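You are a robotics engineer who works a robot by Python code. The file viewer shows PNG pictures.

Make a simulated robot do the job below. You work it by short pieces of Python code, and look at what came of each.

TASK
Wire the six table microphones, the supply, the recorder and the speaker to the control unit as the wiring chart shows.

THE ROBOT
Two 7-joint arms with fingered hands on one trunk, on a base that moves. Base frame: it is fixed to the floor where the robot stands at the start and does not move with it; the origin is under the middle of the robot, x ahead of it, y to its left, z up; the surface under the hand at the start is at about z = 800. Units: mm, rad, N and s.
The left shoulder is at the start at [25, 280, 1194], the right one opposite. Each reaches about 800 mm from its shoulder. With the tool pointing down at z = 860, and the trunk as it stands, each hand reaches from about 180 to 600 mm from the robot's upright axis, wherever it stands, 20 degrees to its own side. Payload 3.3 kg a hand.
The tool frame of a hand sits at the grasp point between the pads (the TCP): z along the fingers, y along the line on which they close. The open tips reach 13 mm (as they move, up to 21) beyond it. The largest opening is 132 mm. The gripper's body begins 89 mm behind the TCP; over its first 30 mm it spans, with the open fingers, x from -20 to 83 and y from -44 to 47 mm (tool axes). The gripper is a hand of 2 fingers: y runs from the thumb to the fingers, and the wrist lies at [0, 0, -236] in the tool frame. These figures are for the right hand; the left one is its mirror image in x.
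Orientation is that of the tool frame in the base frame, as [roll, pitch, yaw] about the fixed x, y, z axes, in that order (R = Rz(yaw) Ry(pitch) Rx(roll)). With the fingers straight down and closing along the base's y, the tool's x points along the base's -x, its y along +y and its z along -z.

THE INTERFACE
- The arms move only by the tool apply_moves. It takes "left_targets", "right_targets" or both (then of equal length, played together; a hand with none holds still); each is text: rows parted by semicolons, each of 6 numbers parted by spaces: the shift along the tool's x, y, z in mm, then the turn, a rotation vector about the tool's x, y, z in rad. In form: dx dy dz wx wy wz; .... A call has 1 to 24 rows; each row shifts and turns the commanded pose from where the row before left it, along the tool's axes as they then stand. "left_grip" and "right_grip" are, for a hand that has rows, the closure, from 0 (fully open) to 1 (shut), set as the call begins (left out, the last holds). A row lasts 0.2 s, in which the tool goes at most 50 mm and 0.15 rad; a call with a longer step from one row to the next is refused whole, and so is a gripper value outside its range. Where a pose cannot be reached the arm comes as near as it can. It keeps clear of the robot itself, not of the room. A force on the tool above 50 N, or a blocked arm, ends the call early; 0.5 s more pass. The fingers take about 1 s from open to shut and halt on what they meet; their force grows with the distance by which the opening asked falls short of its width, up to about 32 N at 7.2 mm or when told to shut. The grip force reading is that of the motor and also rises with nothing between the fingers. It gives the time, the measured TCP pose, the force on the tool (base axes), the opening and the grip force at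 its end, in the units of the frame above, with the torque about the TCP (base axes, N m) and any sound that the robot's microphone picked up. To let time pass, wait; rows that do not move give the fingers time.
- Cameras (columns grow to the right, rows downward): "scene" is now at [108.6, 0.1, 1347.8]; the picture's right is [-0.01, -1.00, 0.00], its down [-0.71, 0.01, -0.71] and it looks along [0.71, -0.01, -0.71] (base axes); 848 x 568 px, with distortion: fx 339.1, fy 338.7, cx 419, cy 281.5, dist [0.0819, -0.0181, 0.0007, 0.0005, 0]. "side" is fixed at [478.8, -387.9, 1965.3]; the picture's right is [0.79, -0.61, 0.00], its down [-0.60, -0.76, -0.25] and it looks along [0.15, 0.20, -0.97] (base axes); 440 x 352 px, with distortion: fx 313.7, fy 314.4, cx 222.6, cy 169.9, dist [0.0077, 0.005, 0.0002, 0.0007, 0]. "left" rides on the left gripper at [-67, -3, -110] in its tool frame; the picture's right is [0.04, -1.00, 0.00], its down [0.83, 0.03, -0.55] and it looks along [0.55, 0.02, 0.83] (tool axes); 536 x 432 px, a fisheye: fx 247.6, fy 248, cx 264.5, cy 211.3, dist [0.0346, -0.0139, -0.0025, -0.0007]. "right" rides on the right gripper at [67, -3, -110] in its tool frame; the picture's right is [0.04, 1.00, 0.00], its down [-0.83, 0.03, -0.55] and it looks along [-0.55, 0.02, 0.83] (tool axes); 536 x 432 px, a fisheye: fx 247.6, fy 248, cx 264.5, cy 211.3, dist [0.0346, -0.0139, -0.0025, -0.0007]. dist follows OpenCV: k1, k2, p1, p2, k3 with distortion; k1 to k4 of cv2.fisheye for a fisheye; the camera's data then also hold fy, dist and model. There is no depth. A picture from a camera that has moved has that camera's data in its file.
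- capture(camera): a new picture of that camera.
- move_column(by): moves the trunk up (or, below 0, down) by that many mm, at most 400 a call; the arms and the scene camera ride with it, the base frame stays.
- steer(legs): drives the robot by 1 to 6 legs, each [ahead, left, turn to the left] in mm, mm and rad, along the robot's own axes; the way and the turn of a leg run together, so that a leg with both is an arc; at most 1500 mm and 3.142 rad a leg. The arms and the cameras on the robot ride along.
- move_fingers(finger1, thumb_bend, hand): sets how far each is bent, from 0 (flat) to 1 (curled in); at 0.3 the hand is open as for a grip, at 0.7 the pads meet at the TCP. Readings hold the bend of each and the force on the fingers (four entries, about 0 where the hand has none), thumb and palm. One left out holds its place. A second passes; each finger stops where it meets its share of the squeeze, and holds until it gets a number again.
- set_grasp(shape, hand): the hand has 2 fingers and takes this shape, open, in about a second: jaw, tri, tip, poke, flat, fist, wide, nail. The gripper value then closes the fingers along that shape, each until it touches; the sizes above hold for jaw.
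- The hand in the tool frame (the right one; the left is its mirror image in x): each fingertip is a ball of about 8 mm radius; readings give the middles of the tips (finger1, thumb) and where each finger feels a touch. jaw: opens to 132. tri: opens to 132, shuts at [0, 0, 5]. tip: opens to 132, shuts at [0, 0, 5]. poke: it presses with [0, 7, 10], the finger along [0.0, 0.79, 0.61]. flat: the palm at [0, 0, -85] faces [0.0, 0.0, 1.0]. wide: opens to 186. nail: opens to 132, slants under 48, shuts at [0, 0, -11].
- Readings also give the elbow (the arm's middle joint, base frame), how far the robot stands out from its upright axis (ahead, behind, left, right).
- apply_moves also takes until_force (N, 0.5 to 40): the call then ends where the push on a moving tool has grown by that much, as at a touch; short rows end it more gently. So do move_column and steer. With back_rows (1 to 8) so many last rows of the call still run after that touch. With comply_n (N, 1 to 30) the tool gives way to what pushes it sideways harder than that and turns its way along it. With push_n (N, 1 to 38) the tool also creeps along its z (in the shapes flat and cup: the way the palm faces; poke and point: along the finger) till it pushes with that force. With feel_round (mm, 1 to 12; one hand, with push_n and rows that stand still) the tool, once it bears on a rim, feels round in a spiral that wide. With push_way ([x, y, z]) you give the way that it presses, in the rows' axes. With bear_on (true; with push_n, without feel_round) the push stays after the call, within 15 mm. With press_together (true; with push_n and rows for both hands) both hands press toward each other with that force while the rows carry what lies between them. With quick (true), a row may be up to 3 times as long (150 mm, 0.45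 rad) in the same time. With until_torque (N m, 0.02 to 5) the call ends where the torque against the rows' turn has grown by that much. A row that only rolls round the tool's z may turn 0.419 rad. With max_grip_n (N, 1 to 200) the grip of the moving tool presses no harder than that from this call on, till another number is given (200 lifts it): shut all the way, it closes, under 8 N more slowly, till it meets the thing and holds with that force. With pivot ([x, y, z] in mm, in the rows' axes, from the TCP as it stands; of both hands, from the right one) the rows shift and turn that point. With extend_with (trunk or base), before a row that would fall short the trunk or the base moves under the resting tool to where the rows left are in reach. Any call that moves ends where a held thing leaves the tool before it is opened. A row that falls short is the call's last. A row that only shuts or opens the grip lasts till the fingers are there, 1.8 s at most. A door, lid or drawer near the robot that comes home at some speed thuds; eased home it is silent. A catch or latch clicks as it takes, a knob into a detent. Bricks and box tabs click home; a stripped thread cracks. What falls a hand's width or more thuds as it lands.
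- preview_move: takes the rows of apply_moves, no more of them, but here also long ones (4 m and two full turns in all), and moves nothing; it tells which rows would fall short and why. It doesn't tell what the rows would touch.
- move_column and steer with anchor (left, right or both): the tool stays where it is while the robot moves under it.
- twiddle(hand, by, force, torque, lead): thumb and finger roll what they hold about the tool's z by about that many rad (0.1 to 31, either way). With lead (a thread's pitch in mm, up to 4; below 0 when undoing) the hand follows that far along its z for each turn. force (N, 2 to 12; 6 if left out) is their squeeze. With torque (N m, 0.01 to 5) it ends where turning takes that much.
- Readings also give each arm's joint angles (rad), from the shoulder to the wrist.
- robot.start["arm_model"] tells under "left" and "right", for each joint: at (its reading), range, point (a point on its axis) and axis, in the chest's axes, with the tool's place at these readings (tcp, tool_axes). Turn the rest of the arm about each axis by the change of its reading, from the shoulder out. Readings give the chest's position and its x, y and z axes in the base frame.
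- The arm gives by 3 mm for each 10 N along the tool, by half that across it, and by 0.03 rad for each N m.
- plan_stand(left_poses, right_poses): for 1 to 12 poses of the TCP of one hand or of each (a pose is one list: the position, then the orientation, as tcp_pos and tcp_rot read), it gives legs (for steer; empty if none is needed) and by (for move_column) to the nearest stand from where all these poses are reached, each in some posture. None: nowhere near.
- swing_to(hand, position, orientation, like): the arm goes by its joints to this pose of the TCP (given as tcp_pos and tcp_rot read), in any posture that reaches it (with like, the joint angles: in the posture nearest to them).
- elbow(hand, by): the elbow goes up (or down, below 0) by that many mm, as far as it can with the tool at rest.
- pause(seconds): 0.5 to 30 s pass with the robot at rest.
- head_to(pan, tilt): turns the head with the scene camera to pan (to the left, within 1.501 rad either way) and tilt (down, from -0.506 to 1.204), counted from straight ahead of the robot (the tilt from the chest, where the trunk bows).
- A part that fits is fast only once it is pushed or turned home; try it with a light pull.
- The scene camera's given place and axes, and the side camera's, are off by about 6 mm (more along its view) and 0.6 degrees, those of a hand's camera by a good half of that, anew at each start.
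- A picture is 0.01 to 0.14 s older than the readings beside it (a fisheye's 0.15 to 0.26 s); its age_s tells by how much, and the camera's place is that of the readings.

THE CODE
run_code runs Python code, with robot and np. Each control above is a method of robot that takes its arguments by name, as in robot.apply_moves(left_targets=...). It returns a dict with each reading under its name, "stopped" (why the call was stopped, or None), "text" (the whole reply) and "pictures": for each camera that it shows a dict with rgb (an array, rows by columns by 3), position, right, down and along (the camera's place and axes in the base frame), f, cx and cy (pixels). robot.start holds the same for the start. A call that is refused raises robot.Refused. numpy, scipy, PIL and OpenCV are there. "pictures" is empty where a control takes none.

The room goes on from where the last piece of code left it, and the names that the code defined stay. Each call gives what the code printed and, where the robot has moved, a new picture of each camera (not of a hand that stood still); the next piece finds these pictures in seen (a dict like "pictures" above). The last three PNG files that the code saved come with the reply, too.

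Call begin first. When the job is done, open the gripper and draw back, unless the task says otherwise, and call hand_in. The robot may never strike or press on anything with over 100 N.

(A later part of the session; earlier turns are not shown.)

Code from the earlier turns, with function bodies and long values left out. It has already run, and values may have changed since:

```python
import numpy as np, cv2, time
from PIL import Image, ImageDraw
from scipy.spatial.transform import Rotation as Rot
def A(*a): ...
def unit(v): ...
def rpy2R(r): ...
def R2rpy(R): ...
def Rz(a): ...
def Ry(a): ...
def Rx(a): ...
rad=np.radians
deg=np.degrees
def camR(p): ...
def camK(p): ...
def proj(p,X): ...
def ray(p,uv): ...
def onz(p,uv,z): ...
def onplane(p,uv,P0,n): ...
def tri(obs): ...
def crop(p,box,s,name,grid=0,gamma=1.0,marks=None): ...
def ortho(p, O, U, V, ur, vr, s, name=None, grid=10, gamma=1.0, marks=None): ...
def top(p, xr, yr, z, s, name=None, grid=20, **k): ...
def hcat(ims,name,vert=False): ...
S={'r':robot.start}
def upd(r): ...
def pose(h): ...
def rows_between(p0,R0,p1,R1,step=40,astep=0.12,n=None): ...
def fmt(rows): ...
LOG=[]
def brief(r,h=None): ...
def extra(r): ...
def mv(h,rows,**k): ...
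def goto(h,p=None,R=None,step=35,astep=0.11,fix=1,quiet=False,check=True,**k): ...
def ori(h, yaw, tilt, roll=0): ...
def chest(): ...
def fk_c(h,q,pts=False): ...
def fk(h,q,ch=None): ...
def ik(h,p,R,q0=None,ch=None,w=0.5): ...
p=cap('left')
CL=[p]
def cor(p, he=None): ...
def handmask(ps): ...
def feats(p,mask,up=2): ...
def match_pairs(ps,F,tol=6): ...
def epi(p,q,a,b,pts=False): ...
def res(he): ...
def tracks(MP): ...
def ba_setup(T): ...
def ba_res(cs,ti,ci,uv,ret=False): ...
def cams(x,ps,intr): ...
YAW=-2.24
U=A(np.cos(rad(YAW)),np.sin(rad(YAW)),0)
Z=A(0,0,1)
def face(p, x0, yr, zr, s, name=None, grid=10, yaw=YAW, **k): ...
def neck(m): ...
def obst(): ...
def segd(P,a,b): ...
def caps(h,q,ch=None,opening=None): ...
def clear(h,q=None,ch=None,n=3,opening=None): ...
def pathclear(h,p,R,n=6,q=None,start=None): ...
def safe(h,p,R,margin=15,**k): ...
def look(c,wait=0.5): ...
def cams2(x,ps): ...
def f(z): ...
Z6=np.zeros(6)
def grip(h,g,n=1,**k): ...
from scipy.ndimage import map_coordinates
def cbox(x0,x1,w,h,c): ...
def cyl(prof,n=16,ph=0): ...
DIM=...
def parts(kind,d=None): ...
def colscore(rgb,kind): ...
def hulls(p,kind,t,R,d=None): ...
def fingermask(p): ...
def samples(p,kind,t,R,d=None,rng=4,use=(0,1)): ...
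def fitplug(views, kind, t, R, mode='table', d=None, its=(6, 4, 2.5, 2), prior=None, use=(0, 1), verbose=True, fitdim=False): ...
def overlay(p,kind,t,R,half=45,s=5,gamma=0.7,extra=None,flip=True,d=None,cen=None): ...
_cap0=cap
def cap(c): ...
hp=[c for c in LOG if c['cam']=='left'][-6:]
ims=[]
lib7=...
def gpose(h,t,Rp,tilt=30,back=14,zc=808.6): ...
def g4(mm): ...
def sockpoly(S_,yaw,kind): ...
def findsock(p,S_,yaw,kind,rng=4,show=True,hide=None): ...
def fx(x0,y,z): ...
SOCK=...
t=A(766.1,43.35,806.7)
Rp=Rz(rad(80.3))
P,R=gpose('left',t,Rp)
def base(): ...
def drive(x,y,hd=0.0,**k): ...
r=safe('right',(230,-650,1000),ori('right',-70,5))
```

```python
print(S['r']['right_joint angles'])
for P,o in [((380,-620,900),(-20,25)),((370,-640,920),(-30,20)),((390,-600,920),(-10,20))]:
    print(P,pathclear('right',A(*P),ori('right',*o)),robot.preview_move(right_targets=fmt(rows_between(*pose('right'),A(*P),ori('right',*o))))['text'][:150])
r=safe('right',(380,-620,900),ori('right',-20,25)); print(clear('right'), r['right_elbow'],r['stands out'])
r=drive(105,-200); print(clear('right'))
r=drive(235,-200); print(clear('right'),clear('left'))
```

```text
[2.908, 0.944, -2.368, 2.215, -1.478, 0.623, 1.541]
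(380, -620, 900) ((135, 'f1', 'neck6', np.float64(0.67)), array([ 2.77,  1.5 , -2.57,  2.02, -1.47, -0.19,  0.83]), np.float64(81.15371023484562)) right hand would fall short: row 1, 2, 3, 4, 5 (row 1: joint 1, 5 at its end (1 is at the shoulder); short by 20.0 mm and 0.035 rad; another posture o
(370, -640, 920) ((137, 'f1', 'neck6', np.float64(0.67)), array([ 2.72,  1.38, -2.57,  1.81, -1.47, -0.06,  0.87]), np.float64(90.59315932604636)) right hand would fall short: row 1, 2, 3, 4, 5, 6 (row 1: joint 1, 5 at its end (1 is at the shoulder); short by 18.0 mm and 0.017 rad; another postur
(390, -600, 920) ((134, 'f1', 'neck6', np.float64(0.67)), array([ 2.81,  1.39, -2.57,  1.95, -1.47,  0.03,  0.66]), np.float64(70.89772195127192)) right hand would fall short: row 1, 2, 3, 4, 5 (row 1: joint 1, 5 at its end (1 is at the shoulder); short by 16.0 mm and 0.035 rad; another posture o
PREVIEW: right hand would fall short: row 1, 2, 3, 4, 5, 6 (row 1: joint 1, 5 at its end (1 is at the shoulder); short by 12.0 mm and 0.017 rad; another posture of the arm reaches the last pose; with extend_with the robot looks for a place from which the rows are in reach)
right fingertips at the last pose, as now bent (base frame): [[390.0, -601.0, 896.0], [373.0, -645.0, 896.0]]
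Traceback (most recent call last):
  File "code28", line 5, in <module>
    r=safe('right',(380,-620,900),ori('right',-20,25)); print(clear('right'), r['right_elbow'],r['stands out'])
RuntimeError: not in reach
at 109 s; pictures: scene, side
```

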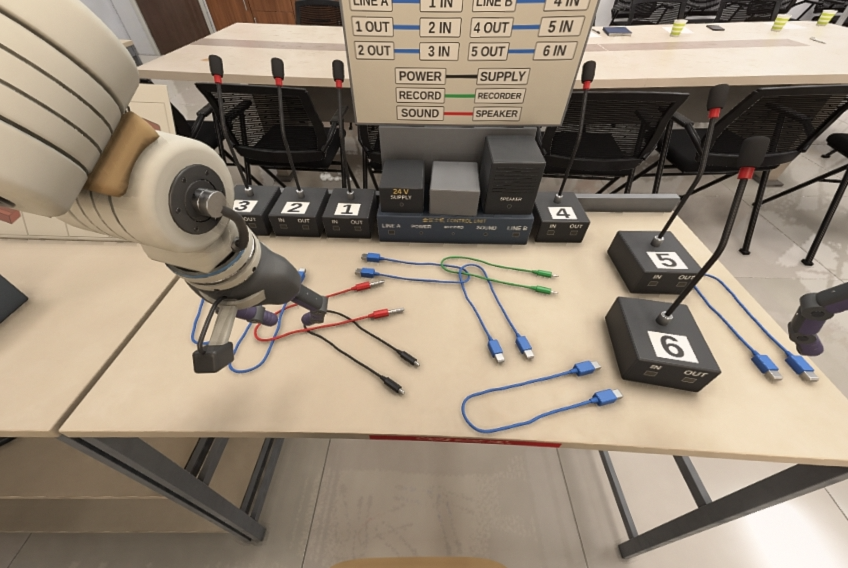

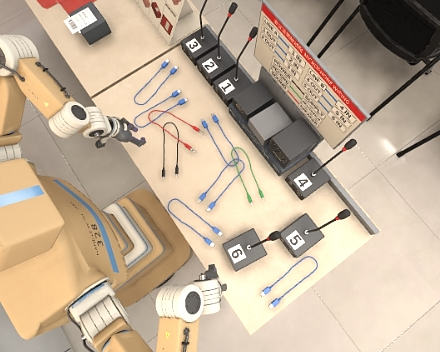

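```python
def driveclear(x,y,hd=0):
    b=base(); c,C=chest(); out=[]
    for t in np.linspace(0,1,6)[1:]:
        bb=b+(A(x,y,hd)-b)*t; Rr=Rz(bb[2]-b[2]); ch=(A(bb[0],bb[1],0)+Rr@(c-A(b[0],b[1],0)),Rr@C)
        for h in ('left','right'):
            out+=[k+(h,) for k in clear(h,ch=ch,n=9) if not k[2].startswith('other')][:1]
    return min(out)
print(driveclear(105,-200))
r=drive(105,-200); w=driveclear(235,-200); print(w)
if w[0]>40:
    r=drive(235,-200); print(clear('right'),clear('left'))
    t=A(766.1,43.35,806.7); Rp=Rz(rad(80.3))
    P,R=gpose('left',t,Rp,tilt=25)
    print(pathclear('left',P+A(-20,0,60),R))
    r=safe('left',P+A(-20,0,60),R)
    print(clear('left'))
    p=look('left'); t2,Rp2=fitplug([p],'blue',t,Rp); overlay(p,'blue',t2,Rp2).save('a.png')
```

```text
(148, 'f1', 'neck6', 'right')
base [102.7, -202.5, -0.006] None
(122, 'f1', 'neck6', 'right')
base [236.0, -193.9, -0.002] None
[(125, 'f1', 'neck6'), (210, 'f1', 'neck5'), (384, 'upper', 'other wrist')] [(231, 'f1', 'speaker'), (322, 'f2', 'neck1'), (339, 'f1', 'chart')]
((130, 'cam', 'speaker', np.float64(1.0)), array([ 1.96, -0.2 , -2.4 ,  0.88, -1.43,  0.51,  2.32]), np.float64(0.003168516309656368))
t=117.5 stop=None
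 left p=[742.0, 25.6, 871.3] rpy=[-3.14, -0.442, 1.4] F=[-0.6, -0.8, -0.5] M=[0.0, -0.02, 0.03] open=29.2 gf=0.0 q=[1.991, -0.192, -2.419, 0.969, -1.391, 0.531, 2.386]
[(131, 'cam', 'speaker'), (169, 'f1', 'neck1'), (183, 'wrist', 'chart')]
 fit blue t [765.53  43.37 806.7 ] rpy [-0.    0.   80.61] n [81] med 0.21
at 118 s; pictures: scene, right, left, side, a.png
```

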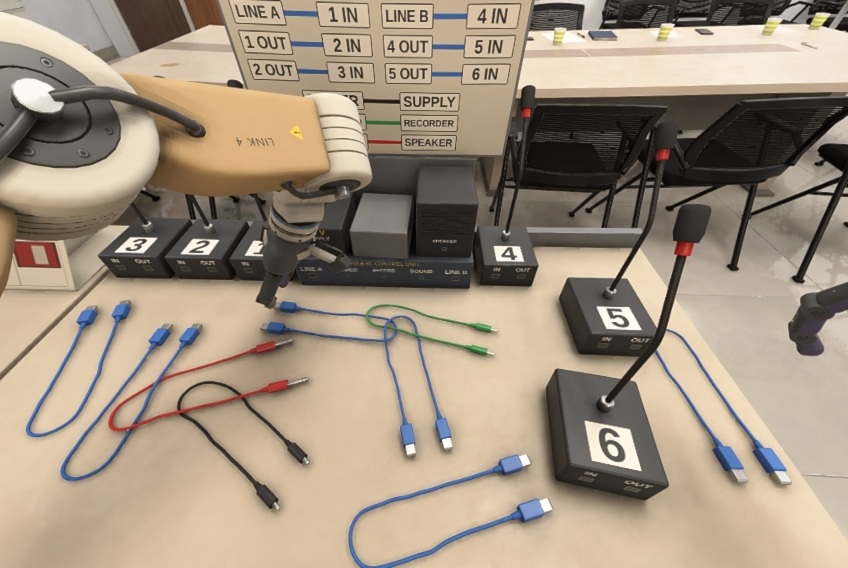

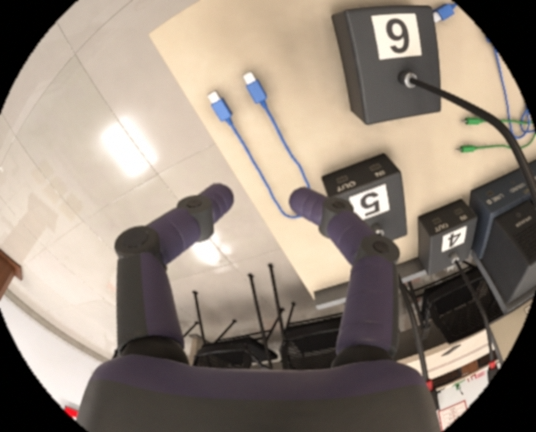

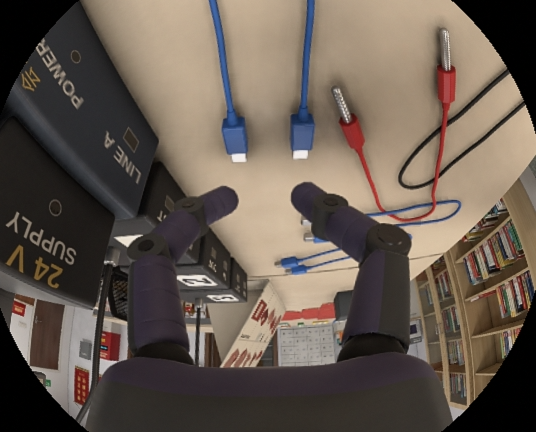

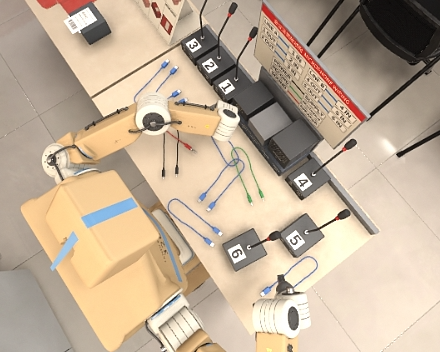

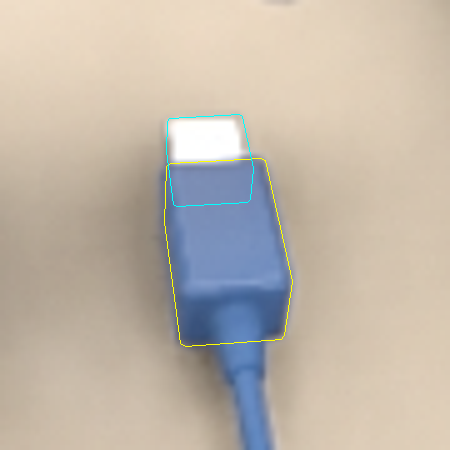

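```python
def shift(h,d,n=None,step=10,**k):
    p0,R0=pose(h); d=np.array(d,float); n=n or int(max(1,np.ceil(np.linalg.norm(d)/step)))
    rows=[np.r_[R0.T@d/n,0,0,0]]*n
    return mv(h,rows,**k)
P,R=gpose('left',t2,Rp2,tilt=25)
r=goto('left',P+A(0,0,18),R,until_force=5)
p=look('left'); t2,Rp2=fitplug([p],'blue',t2,Rp2); i1=overlay(p,'blue',t2,Rp2)
P,R=gpose('left',t2,Rp2,tilt=25); print(P)
r=goto('left',P,R,step=5,until_force=3,fix=0)
p=look('left'); brief(S['r'],'left'); t2,Rp2=fitplug([p],'blue',t2,Rp2); i2=overlay(p,'blue',t2,Rp2)
print('plug in tool',p['R'].T@(t2-14*Rp2[:,0]-p['tcp']))
hcat([i1,i2],'a.png')
```

```text
t=121.4 stop=None
 left p=[763.2, 27.6, 831.2] rpy=[3.137, -0.439, 1.404] F=[-0.7, -0.1, -0.2] M=[-0.01, -0.02, -0.02] open=29.2 gf=0.1 q=[1.791, -0.274, -2.501, 0.632, -1.4, 0.538, 2.234]
 fit blue t [765.11  41.57 806.7 ] rpy [-0.    0.   81.22] n [89] med 0.40 
[762.65  25.65 813.13]
t=123.6 stop=stopped in row 4 (left hand): the force on the tool changed by as much as was asked; the commanded pose now lies on the row's line, as far along as the tool got
 left p=[761.6, 26.3, 815.0] rpy=[-3.14, -0.429, 1.418] F=[-0.2, -0.6, 2.1] M=[0.04, 0.01, 0.01] open=29.3 gf=0.1 q=[1.714, -0.311, -2.543, 0.501, -1.414, 0.569, 2.19]
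  >> stopped in row 4 (left hand): the force on the tool changed by as much as was asked; the commanded pose now lies on the row's line, as far along as the tool got
t=124.1 stop=None
 left p=[761.8, 26.4, 815.0] rpy=[-3.14, -0.429, 1.418] F=[0.5, -0.2, 0.5] M=[0.04, -0.03, 0.02] open=30.2 gf=0.1 q=[1.714, -0.311, -2.541, 0.503, -1.414, 0.569, 2.19]
 fit blue t [765.61  42.46 806.7 ] rpy [-0.    0.   81.01] n [88] med 0.40 
plug in tool [-1.22  1.27  8.57]
at 124 s; pictures: scene, left, side, a.png
```

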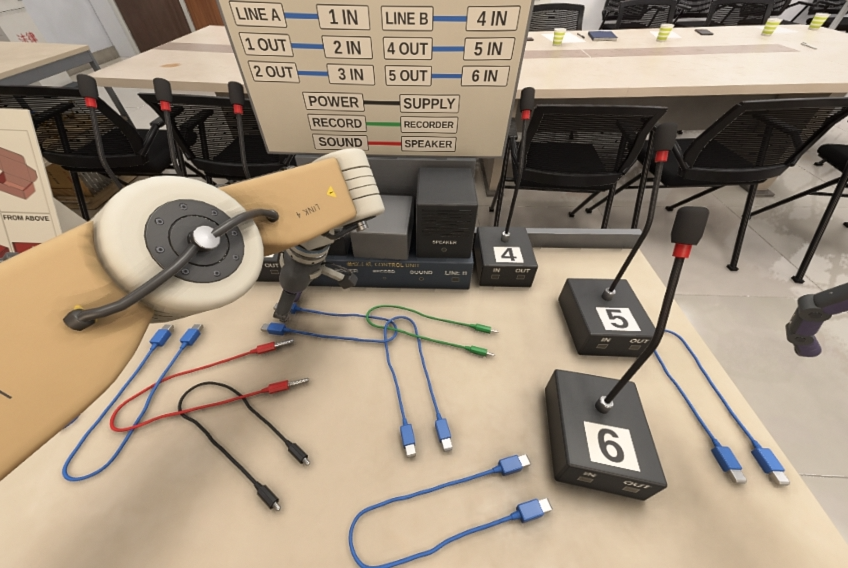

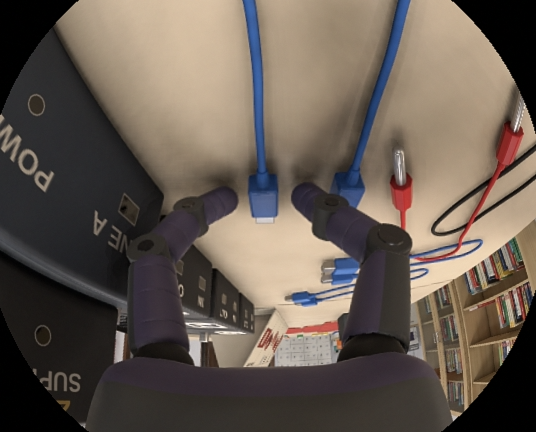

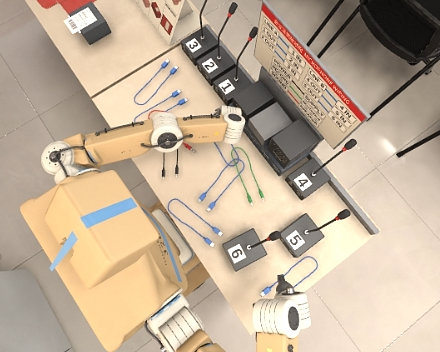

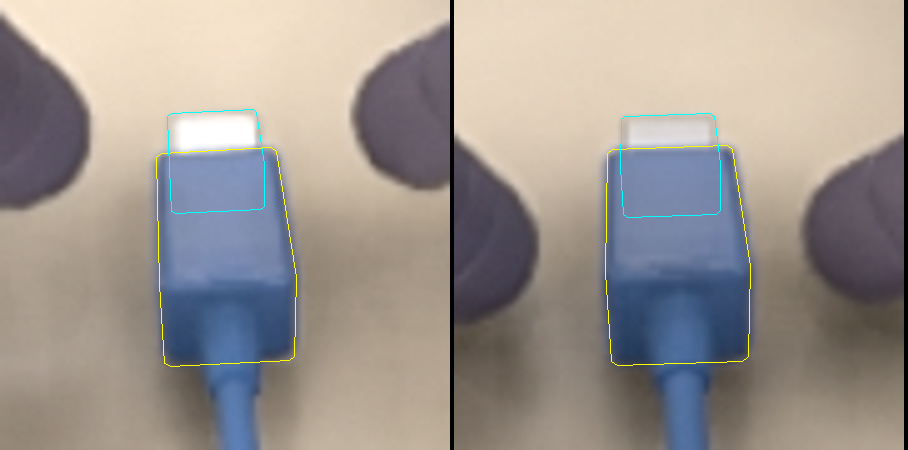

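```python
for c in LOG[-3:]:
    c=cor(c); fitplug([c],'blue',t2,Rp2,prior=[30,30,10,.0001,.0001,.5])
print(S['r']['left_fingertips'],S['r']['left_finger forces'])
r=shift('left',(1.2,0,0.2))
r=grip('left',1.0,n=3); brief(r,'left'); print(r['left_fingertips'],r['left_finger forces'])
p=look('left'); t3,Rp3=fitplug([p],'blue',t2,Rp2,prior=[30,30,10,.05,.0001,.5]); i1=overlay(p,'blue',t3,Rp3)
def intool(p,t,R): return p['R'].T@(t-p['tcp']), p['R'].T@R
def inworld(h,G):
    P,R=pose(h); return P+R@G[0],R@G[1]
G0=intool(p,t3,Rp3); print(G0[0])
r=shift('left',(-8,0,25),step=7); brief(r,'left')
p=look('left'); t4,Rp4=fitplug([p],'blue',*inworld('left',G0),mode='free'); i2=overlay(p,'blue',t4,Rp4); G1=intool(p,t4,Rp4); print(G1[0])
hcat([i1,i2,overlay(p,'blue',*inworld('left',G0))],'a.png')
```

```text
fit blue t [766.    44.71 805.21] rpy [-0.    0.   80.88] n [81] med 0.23 
 fit blue t [764.91  40.51 807.49] rpy [-0.    0.   81.19] n [91] med 0.35 
 fit blue t [765.12  39.85 808.35] rpy [-0.    0.   81.05] n [92] med 0.21 
[[0.1, 22.3, 4.4], [-0.2, -22.5, 3.7]] [0.5, 0.0, 0.0, 0.1, 0.5, 0.0]
t=126.3 stop=None
 left p=[762.1, 26.5, 814.8] rpy=[-3.141, -0.43, 1.42] F=[0.1, 0.0, -0.3] M=[0.02, 0.01, -0.01] open=13.4 gf=32.1 q=[1.716, -0.312, -2.545, 0.501, -1.414, 0.571, 2.19]
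[[-0.5, 13.0, 3.6], [0.7, -12.6, 3.0]] [30.3, 0.0, 0.0, 0.0, 30.4, 0.0]
 fit blue t [765.95  42.27 807.81] rpy [ 0.06  0.   80.56] n [53] med 0.21 
[11.82  1.33 13.21]
t=128.4 stop=None
 left p=[753.8, 26.4, 841.2] rpy=[3.14, -0.43, 1.421] F=[0.8, -0.3, -0.8] M=[0.02, -0.02, -0.01] open=13.4 gf=31.9 q=[1.822, -0.239, -2.412, 0.709, -1.438, 0.48, 2.269]
 fit blue t [755.66  37.91 833.37] rpy [ 1.27  4.37 80.39] n [51] med 0.14 
[ 7.46  0.09 11.92]
at 129 s; pictures: scene, left, side, a.png
```

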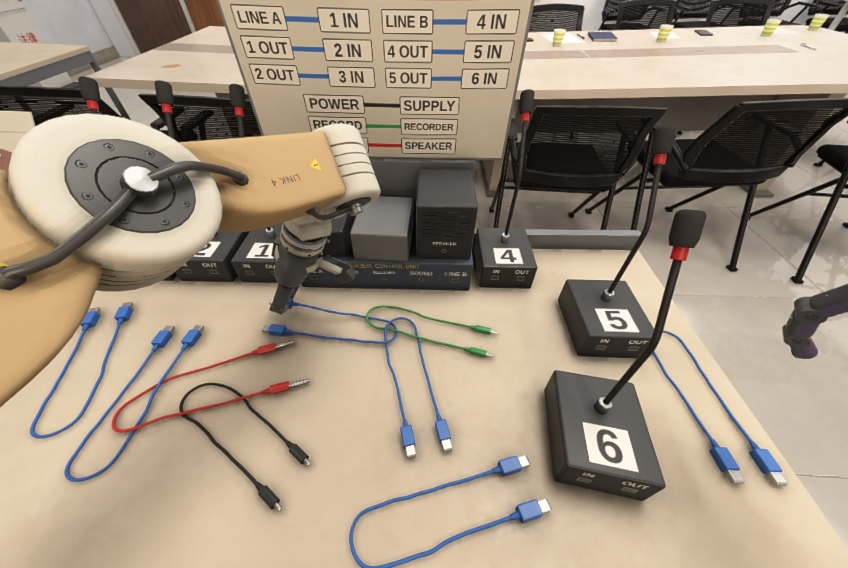

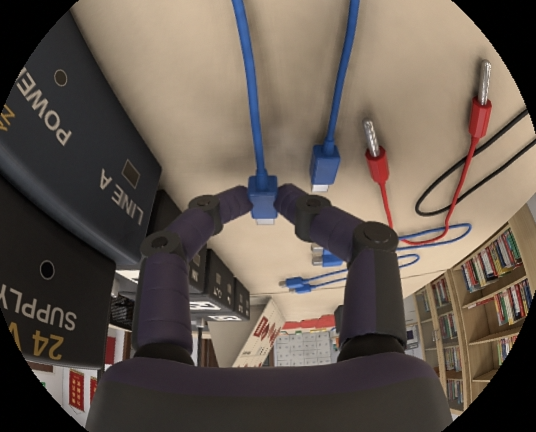

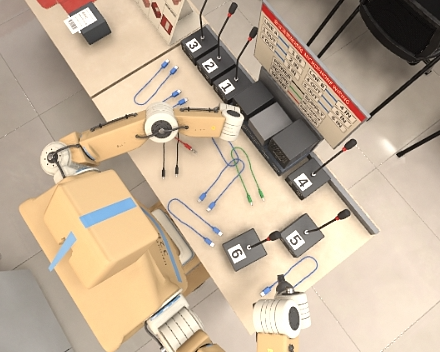

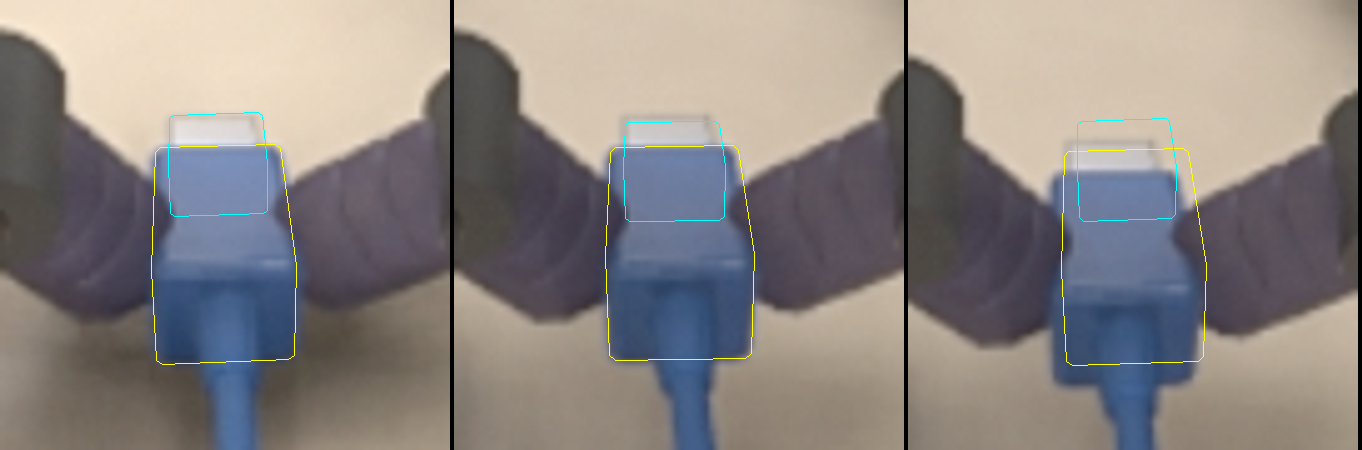

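```python
for c in LOG[-6:]:
    print(c['R'].T@(c['position']-c['tcp']), deg(R2rpy(c['R'].T@camR(c))), c['tips'], c['age_s'])
p=look('left',1.0); brief(S['r'],'left')
hcat([crop(c,(215,160,315,240),5,None,grid=10,gamma=0.7) for c in LOG[-3:]],'a.png')
```

```text
Traceback (most recent call last):
  File "code32", line 3, in <module>
    print(c['R'].T@(c['position']-c['tcp']), deg(R2rpy(c['R'].T@camR(c))), c['tips'], c['age_s'])
          ~^^^^^
KeyError: 'R'
at 129 s; pictures: none, as the robot has not moved
```

```python
p=look('left',1.0); brief(S['r'],'left')
LL=[c for c in LOG if c['cam']=='left']
for c in LL[-7:]:
    print(c['R'].T@(c['position']-c['tcp']), deg(R2rpy(c['R'].T@camR(c))), c.get('tips'), c['age_s'])
hcat([crop(c,(215,160,315,240),5,None,grid=10,gamma=0.7) for c in LL[-3:]],'a.png')
```

```text
t=129.9 stop=None
 left p=[753.8, 26.3, 841.1] rpy=[3.141, -0.43, 1.418] F=[-0.6, -0.6, -0.1] M=[-0.05, -0.01, -0.04] open=13.4 gf=32.0 q=[1.822, -0.239, -2.412, 0.709, -1.438, 0.48, 2.267]
[ -65.7    -3.13 -110.11] [-33.51  -0.03 -87.7 ] None 0.209
[ -65.89   -2.62 -109.18] [-33.66  -0.04 -87.63] [[0.1, 22.3, 4.4], [0.3, -22.9, 4.3]] 0.197
[ -67.5    -2.48 -108.47] [-33.58  -0.03 -87.64] [[0.1, 22.3, 4.4], [0.3, -22.9, 4.3]] 0.212
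[ -67.35   -1.47 -108.88] [-33.64  -0.02 -87.79] [[0.1, 22.3, 4.4], [-0.2, -22.5, 3.7]] 0.201
[ -67.43   -1.81 -109.59] [-33.58  -0.02 -87.68] [[-0.5, 13.0, 3.6], [0.7, -12.6, 3.0]] 0.198
[ -69.86   -3.15 -108.71] [-33.6    0.01 -87.68] [[-0.5, 13.0, 3.6], [0.7, -12.6, 3.0]] 0.206
[ -69.82   -2.91 -108.81] [-33.6    0.13 -87.68] [[-0.5, 13.0, 3.6], [0.7, -12.6, 3.0]] 0.21
at 130 s; pictures: scene, side, a.png
```

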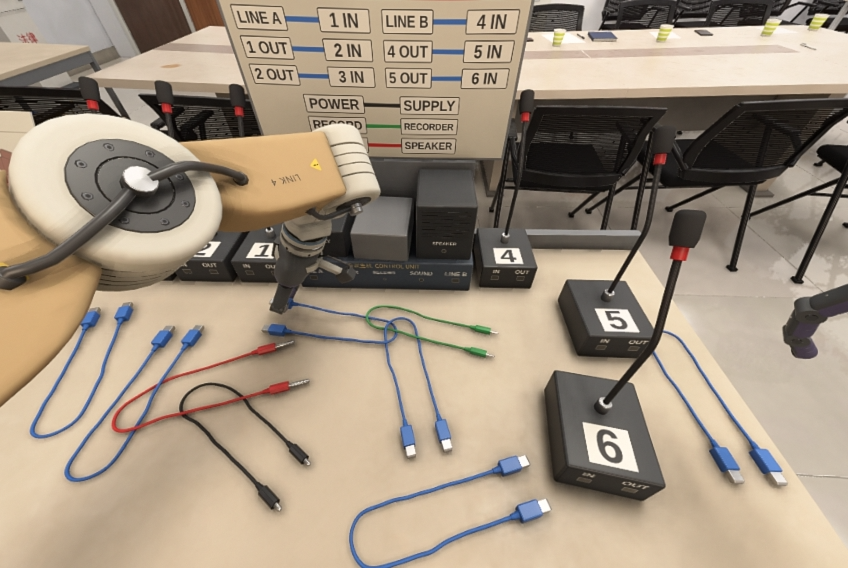

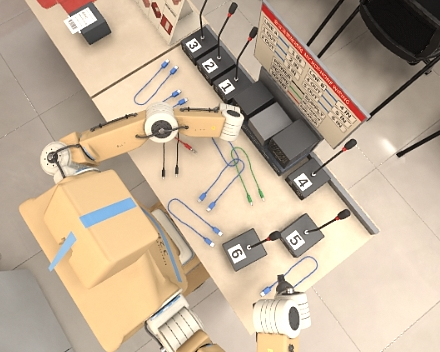

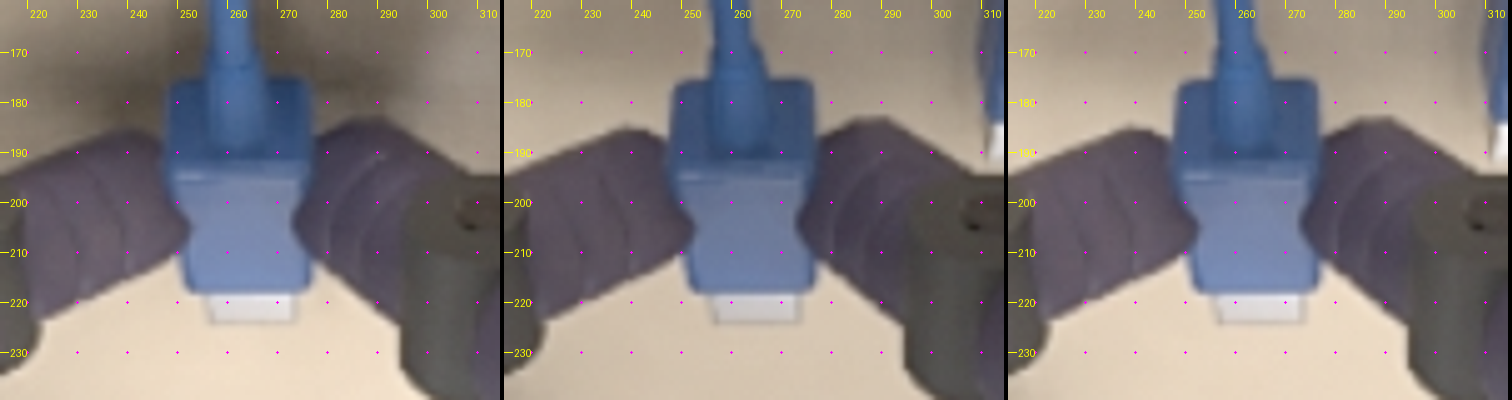

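```python
CN={}
for h in ('left','right'):
    Ls=[c for c in LOG if c['cam']==h]
    CN[h]=(np.mean([c['R'].T@(c['position']-c['tcp']) for c in Ls],0), Rot.from_matrix([c['R'].T@camR(c) for c in Ls]).mean().as_matrix())
    print(h,CN[h][0],np.std([c['R'].T@(c['position']-c['tcp']) for c in Ls],0))
lib8=r'''
def retool(p):
    h=p['cam']; raw=p.get('raw',p); R=camR(raw)@CN[h][1].T
    p['R']=R; p['tcp']=raw['position']-R@CN[h][0]; raw['R']=p['R']; raw['tcp']=p['tcp']; return p
def cap(c):
    p=_cap0(c)
    if c in ('left','right'):
        p['tips']=S['r'][c+'_fingertips']; p['tcp_read']=p['tcp']; retool(p)
    return p
def relgo(h,p,P,R=None,step=10,astep=0.08,**k):
    # move from the pose as the picture p tells it to P,R
    R=p['R'] if R is None else R
    rows=rows_between(p['tcp'],p['R'],np.array(P,float),R,step,astep)
    return mv(h,rows,**k)
def toolfor(G,t,Rp):
    R=Rp@G[1].T; return t-R@G[0],R
def gworld(p,G): return p['tcp']+p['R']@G[0],p['R']@G[1]
'''
open('lib8.py','w').write(lib8); exec(lib8)
for c in LOG:
    if c['cam'] in CN: retool(c)
pg=cor(LL[-3])
t3,Rp3=fitplug([pg],'blue',t3,Rp3,prior=[30,30,1,.05,.0001,.5]); G=intool(pg,t3,Rp3); print(G[0],deg(R2rpy(G[1])))
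Rs=Rz(rad(YAW)); Sk=SOCK['A']
P,R=toolfor(G,Sk-U*(12.8+22),Rs); print(P,deg(R2rpy(R)))
r=goto('left',A(P[0]-15,P[1]+10,850),R,astep=0.09,step=20,fix=0)
r=goto('left',P,R,step=10,fix=0)
p=look('left'); t,Rp=gworld(p,G); print(t,deg(R2rpy(Rp)))
S1,im=findsock(p,Sk,YAW,'blue',hide=('blue',t,Rp))
hcat([overlay(p,'blue',t,Rp,half=60,extra=[sockpoly(S1,YAW,'blue')],cen=t+U*15),im],'a.png')
```

```text
left [ -66.72   -2.87 -109.21] [1.23 1.01 0.74]
right [  67.01   -2.84 -108.52] [1.12 0.77 0.91]
 fit blue t [765.9   42.17 807.89] rpy [ 0.67 -0.   80.76] n [53] med 0.21 
[12.5   0.24 13.45] [-179.63  -24.62    0.69]
[771.28  -2.84 836.82] [179.28 -24.61  -1.32]
t=134.3 stop=None
 left p=[755.9, 7.5, 847.9] rpy=[3.127, -0.427, -0.019] F=[0.1, 0.0, -0.3] M=[-0.01, 0.01, 0.03] open=13.4 gf=32.0 q=[2.025, 0.396, -2.155, 1.726, -0.962, -0.106, 1.283]
t=135.6 stop=None
 left p=[771.1, -3.3, 838.2] rpy=[3.128, -0.433, -0.021] F=[0.0, -0.3, 0.0] M=[-0.07, -0.01, -0.01] open=13.4 gf=31.4 q=[1.984, 0.346, -2.155, 1.635, -0.944, -0.101, 1.257]
[788.86  -5.41 832.33] [-0.11 -0.24 -2.23]
 socket off dy -1.7 dz 0.0 score 44.0 n 47
at 136 s; pictures: scene, left, side, a.png
```

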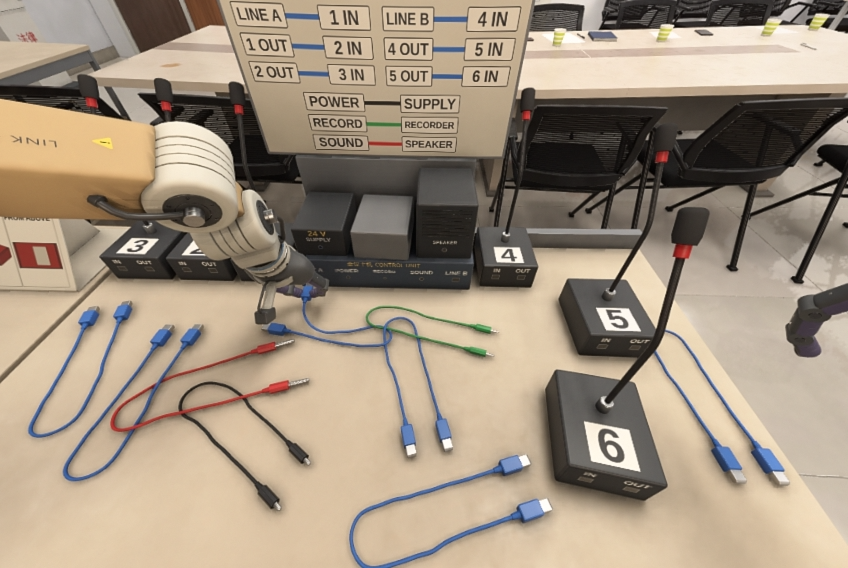

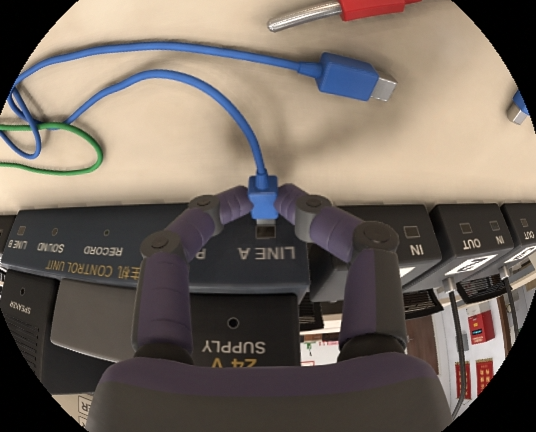

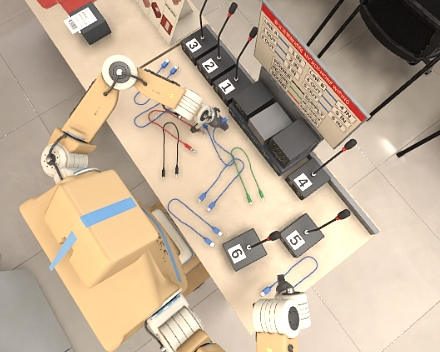

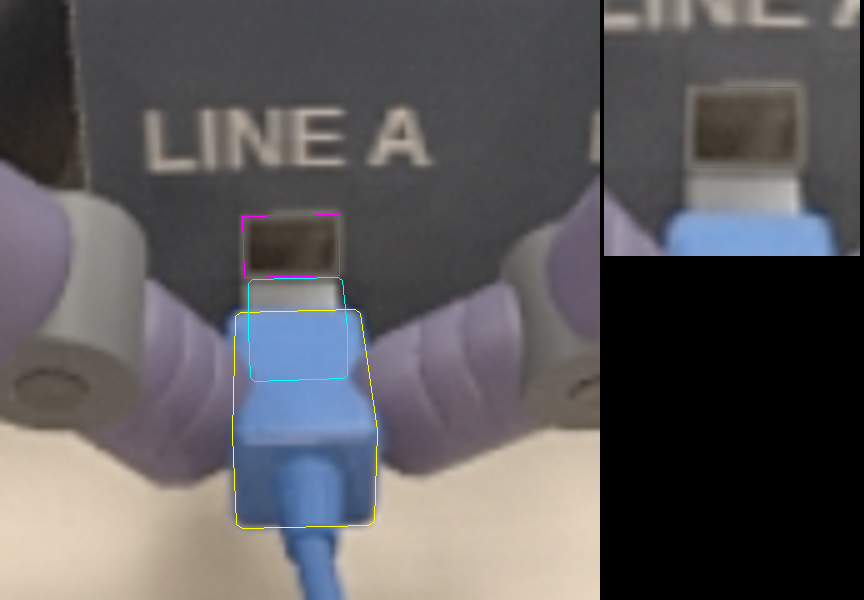

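```python
def align(h,G,Sk,yaw,kind,gap,gap_next,rng=4,move=True,dz=0):
    p=look(h); t,Rp=gworld(p,G); u=Rz(rad(yaw))[:,0]; l=DIM[kind][3]
    S1,im=findsock(p,Sk,yaw,kind,hide=(kind,t,Rp),rng=rng)
    tip=t+Rp[:,0]*l; e=Rz(rad(yaw)).T@(S1-tip)
    print(' tip->socket (ahead,left,up)',e,'plug rpy',deg(R2rpy(Rp)))
    ims=[overlay(p,kind,t,Rp,half=50,s=4,extra=[sockpoly(S1,yaw,kind)],cen=t+u*10),im]
    if move:
        P,R=toolfor(G,S1+Z*dz-u*(l+gap_next),Rz(rad(yaw)))
        r=relgo(h,p,P,R,step=6)
    return p,S1,e,ims
p,S1,e,i1=align('left',G,Sk,YAW,'blue',22,12)
p,S1,e,i2=align('left',G,S1,YAW,'blue',12,4)
r=shift('left',U*12,step=1.5,until_force=4); brief(r,'left')
p,S2,e,i3=align('left',G,S1,YAW,'blue',0,0,move=False); brief(S['r'],'left')
hcat([hcat(i1,None),hcat(i2,None),hcat(i3,None)],'a.png',True)
```

```text
socket off dy -1.7 dz 0.2 score 42.7 n 46
 tip->socket (ahead,left,up) [21.29  0.03 -2.49] plug rpy [-0.11 -0.24 -2.22]
 socket off dy 1.4 dz -0.4 score 44.6 n 46
 tip->socket (ahead,left,up) [13.52 -0.55  0.6 ] plug rpy [-0.01  0.39 -2.22]
t=140.7 stop=stopped in row 8 (left hand): the force on the tool changed by as much as was asked; the commanded pose now lies on the row's line, as far along as the tool got
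 left p=[798.6, -5.3, 835.8] rpy=[3.13, -0.434, -0.025] F=[0.2, -0.8, 1.4] M=[0.03, 0.03, -0.05] open=12.5 gf=32.2 q=[1.944, 0.297, -2.159, 1.471, -0.922, -0.044, 1.171]
  >> stopped in row 8 (left hand): the force on the tool changed by as much as was asked; the commanded pose now lies on the row's line, as far along as the tool got
<string>:29: RuntimeWarning: Mean of empty slice.
numpy/_core/_methods.py:136: RuntimeWarning: invalid value encountered in divide
  ret = um.true_divide(
 socket off dy -4.0 dz -4.0 score nan n 0
 tip->socket (ahead,left,up) [-5.8  -1.99 -3.85] plug rpy [ 0.17 -0.19 -2.15]
t=141.2 stop=None
 left p=[798.5, -5.3, 835.8] rpy=[3.13, -0.434, -0.025] F=[0.9, -1.1, 1.2] M=[-0.01, -0.04, 0.01] open=12.5 gf=32.2 q=[1.946, 0.297, -2.159, 1.471, -0.922, -0.044, 1.171]
at 141 s; pictures: scene, left, side, a.png
```

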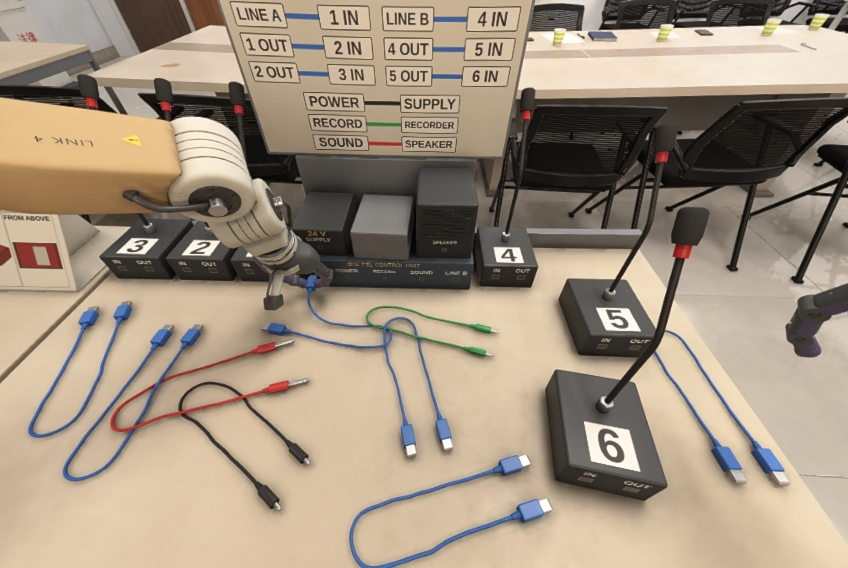

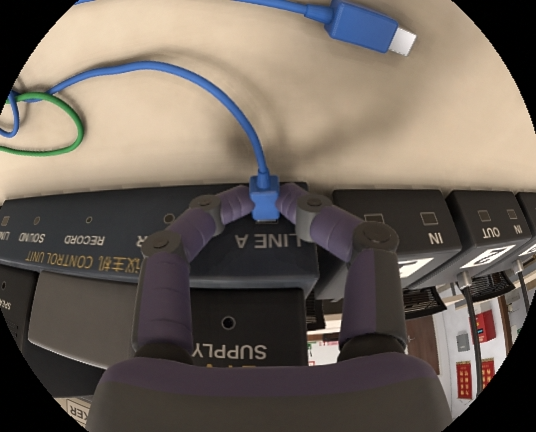

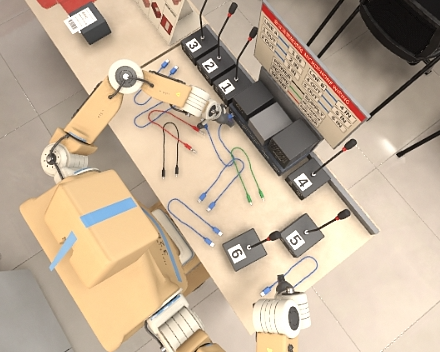

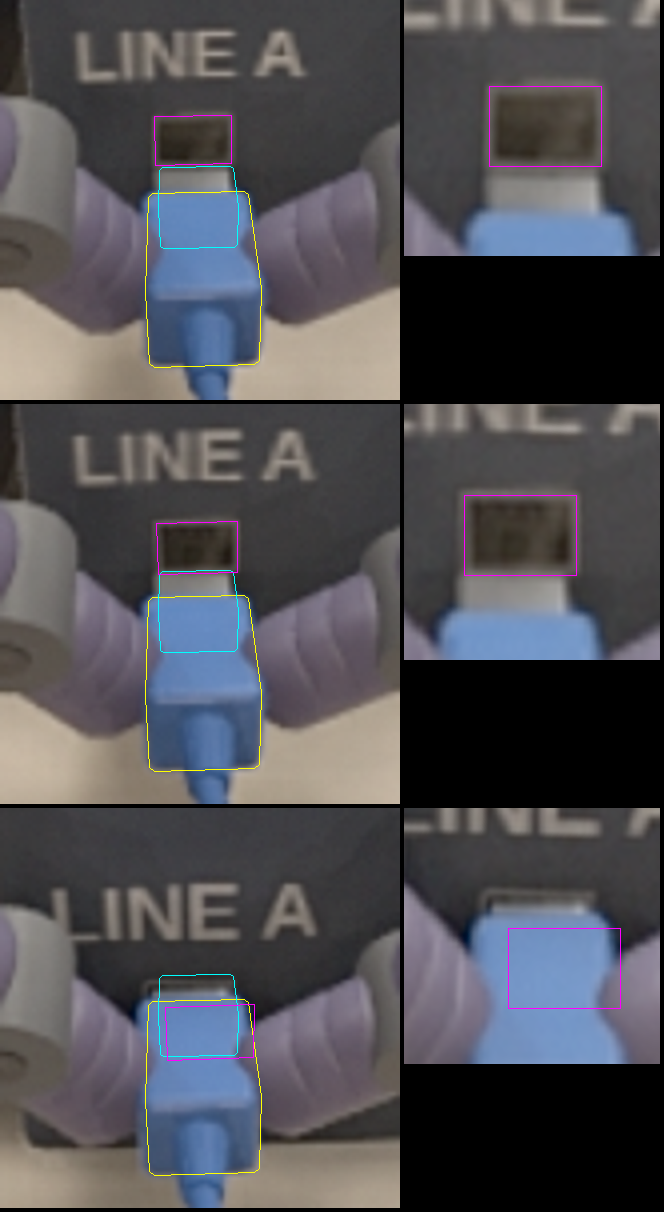

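```python
def depth(h,G,Sk,yaw,kind):
    p=look(h,0); t,Rp=gworld(p,G); u=Rz(rad(yaw))[:,0]
    return p,(Sk-t)@u
ims=[]
for i in range(9):
    r=mv('left',[np.r_[pose('left')[1].T@U*1.5,0,0,0],Z6,Z6,Z6])
    p,d=depth('left',G,S1,YAW,'blue'); F=A(*r['left_contact_force'])
    print(i,'gap %.1f'%d,F,r['left_moment'],r['left_opening'],r['stopped']); extra(r)
    ims.append(crop(p,(225,160,305,260),4,None,gamma=0.7).rotate(180))
    if -F@U>16: break
hcat([hcat(ims[:5],None)]+([hcat(ims[5:],None)] if len(ims)>5 else []),'a.png',True)
```

```text
0 gap 6.4 [-5.3 -0.5  1.7] [0.02, -0.02, 0.01] 12.5 None
1 gap 8.0 [-5.2  0.1  0.8] [0.02, -0.01, 0.0] 12.5 None
2 gap 5.5 [-7.6  0.5  1. ] [0.01, 0.0, 0.03] 13.1 None
3 gap 5.6 [-8.9  1.4  0.7] [-0.02, 0.02, 0.02] 13.1 None
4 gap 3.4 [-7.9  0.6  1. ] [0.0, 0.0, 0.01] 13.2 None
5 gap 1.7 [-6.  -0.3  2.3] [0.03, -0.01, -0.01] 13.2 None
  >> heard: snap
6 gap 1.3 [-10.8  -0.1   3.4] [-0.02, 0.02, -0.01] 13.2 None
7 gap -0.2 [-16.4   1.8   4.1] [0.04, 0.07, 0.0] 13.2 None
at 149 s; pictures: scene, left, side, a.png
```

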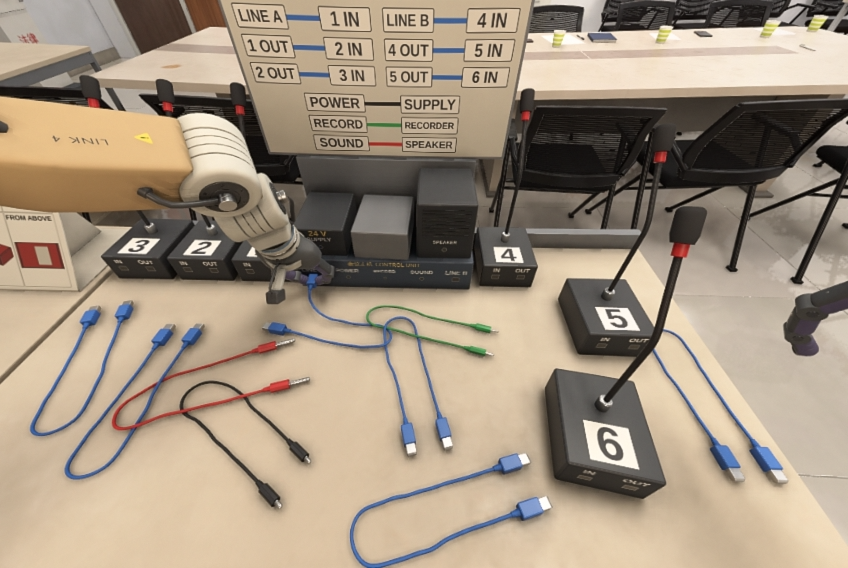

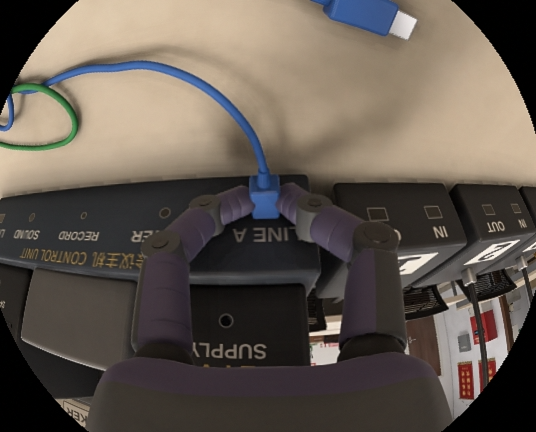

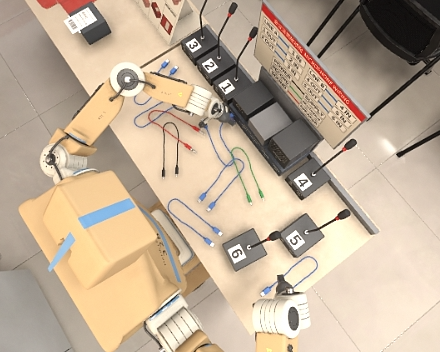

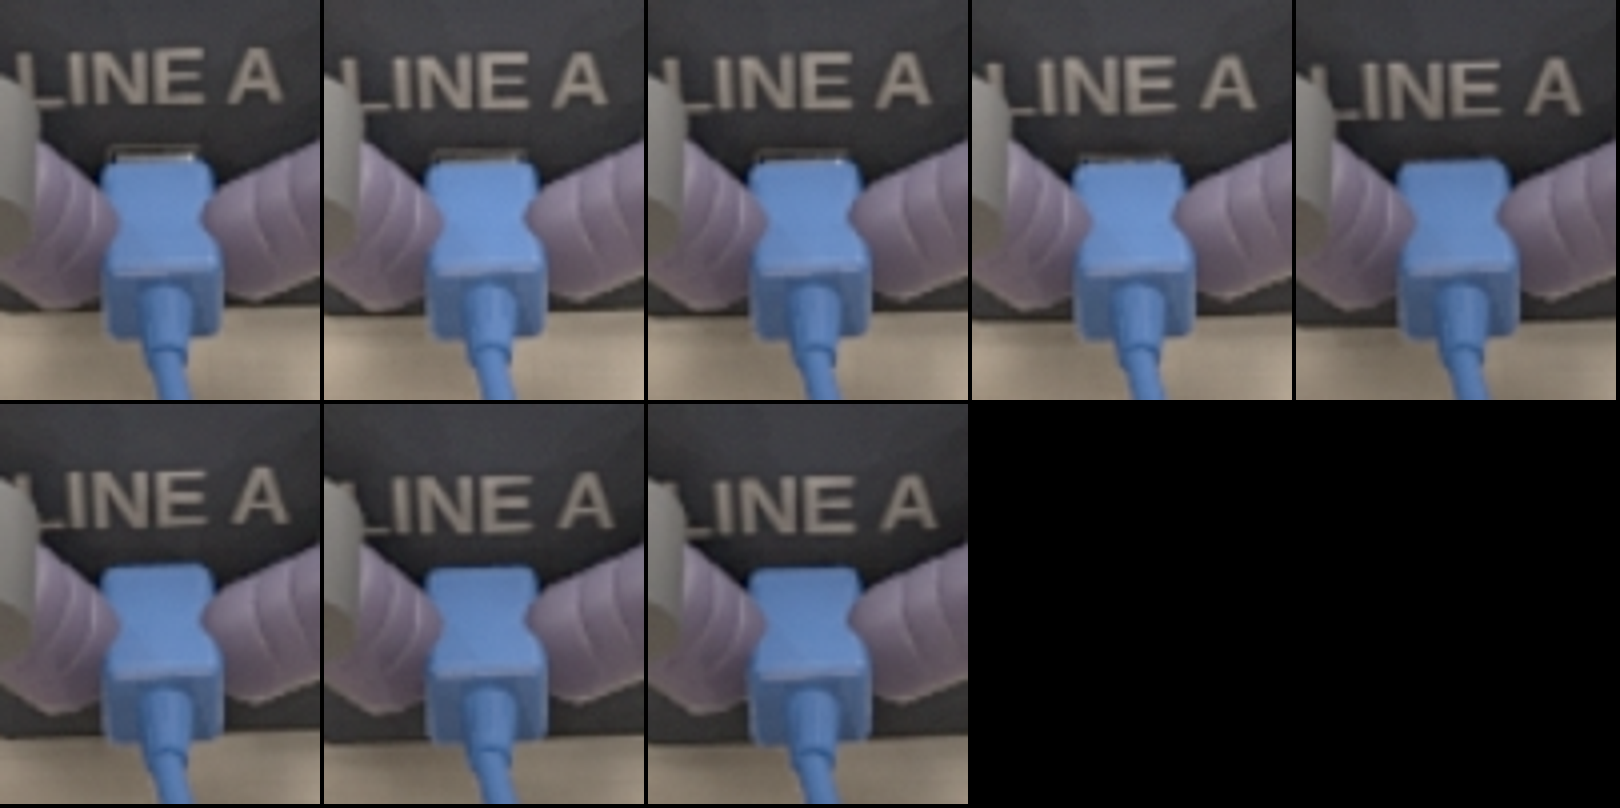

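```python
def step(h,d,hold=3,**k): return mv(h,[np.r_[pose(h)[1].T@np.array(d,float),0,0,0]]+[Z6]*hold,**k)
def release(h,yaw,w=15,pull=2.0,up=45):
    u=Rz(rad(yaw))[:,0]; Fs=[]
    for i in range(10):
        F=A(*S['r'][h+'_contact_force'])@u if i==0 else Fs[-1]
        if i and F>pull: break
        r=step(h,-u*float(np.clip((pull+1.2-F)*0.18,0.6,2.5))); Fs.append(A(*r[h+'_contact_force'])@u); extra(r)
    print(' pull',np.array(Fs))
    r=step(h,u*0.7,1)
    r=grip(h,g4(w+10),n=2); extra(r)
    r=shift(h,Z*up-u*12,step=10,until_force=8); extra(r)
    return r
r=release('left',YAW); brief(r,'left')
p=look('left'); t,Rp=fitplug([p],'blue',S1-U*1,Rs,mode='free',use=(0,),prior=[3,3,3,.03,.03,.03]); overlay(p,'blue',t,Rp).save('a.png'); print(Rs.T@(t-S1))
```

```text
pull [-10.52  -3.55   0.53   0.68   4.64]
t=157.3 stop=None
 left p=[792.9, -3.3, 882.0] rpy=[3.132, -0.434, -0.027] F=[-0.1, -0.2, 0.4] M=[0.0, -0.02, -0.01] open=23.5 gf=0.0 q=[2.039, 0.328, -2.103, 1.522, -1.012, 0.01, 1.18]
 fit blue t [816.28  -4.48 834.58] rpy [ 0.23  3.13 -2.29] n [62] med 0.27 
[-6.74  0.56  4.98]
at 158 s; pictures: scene, left, side, a.png
```

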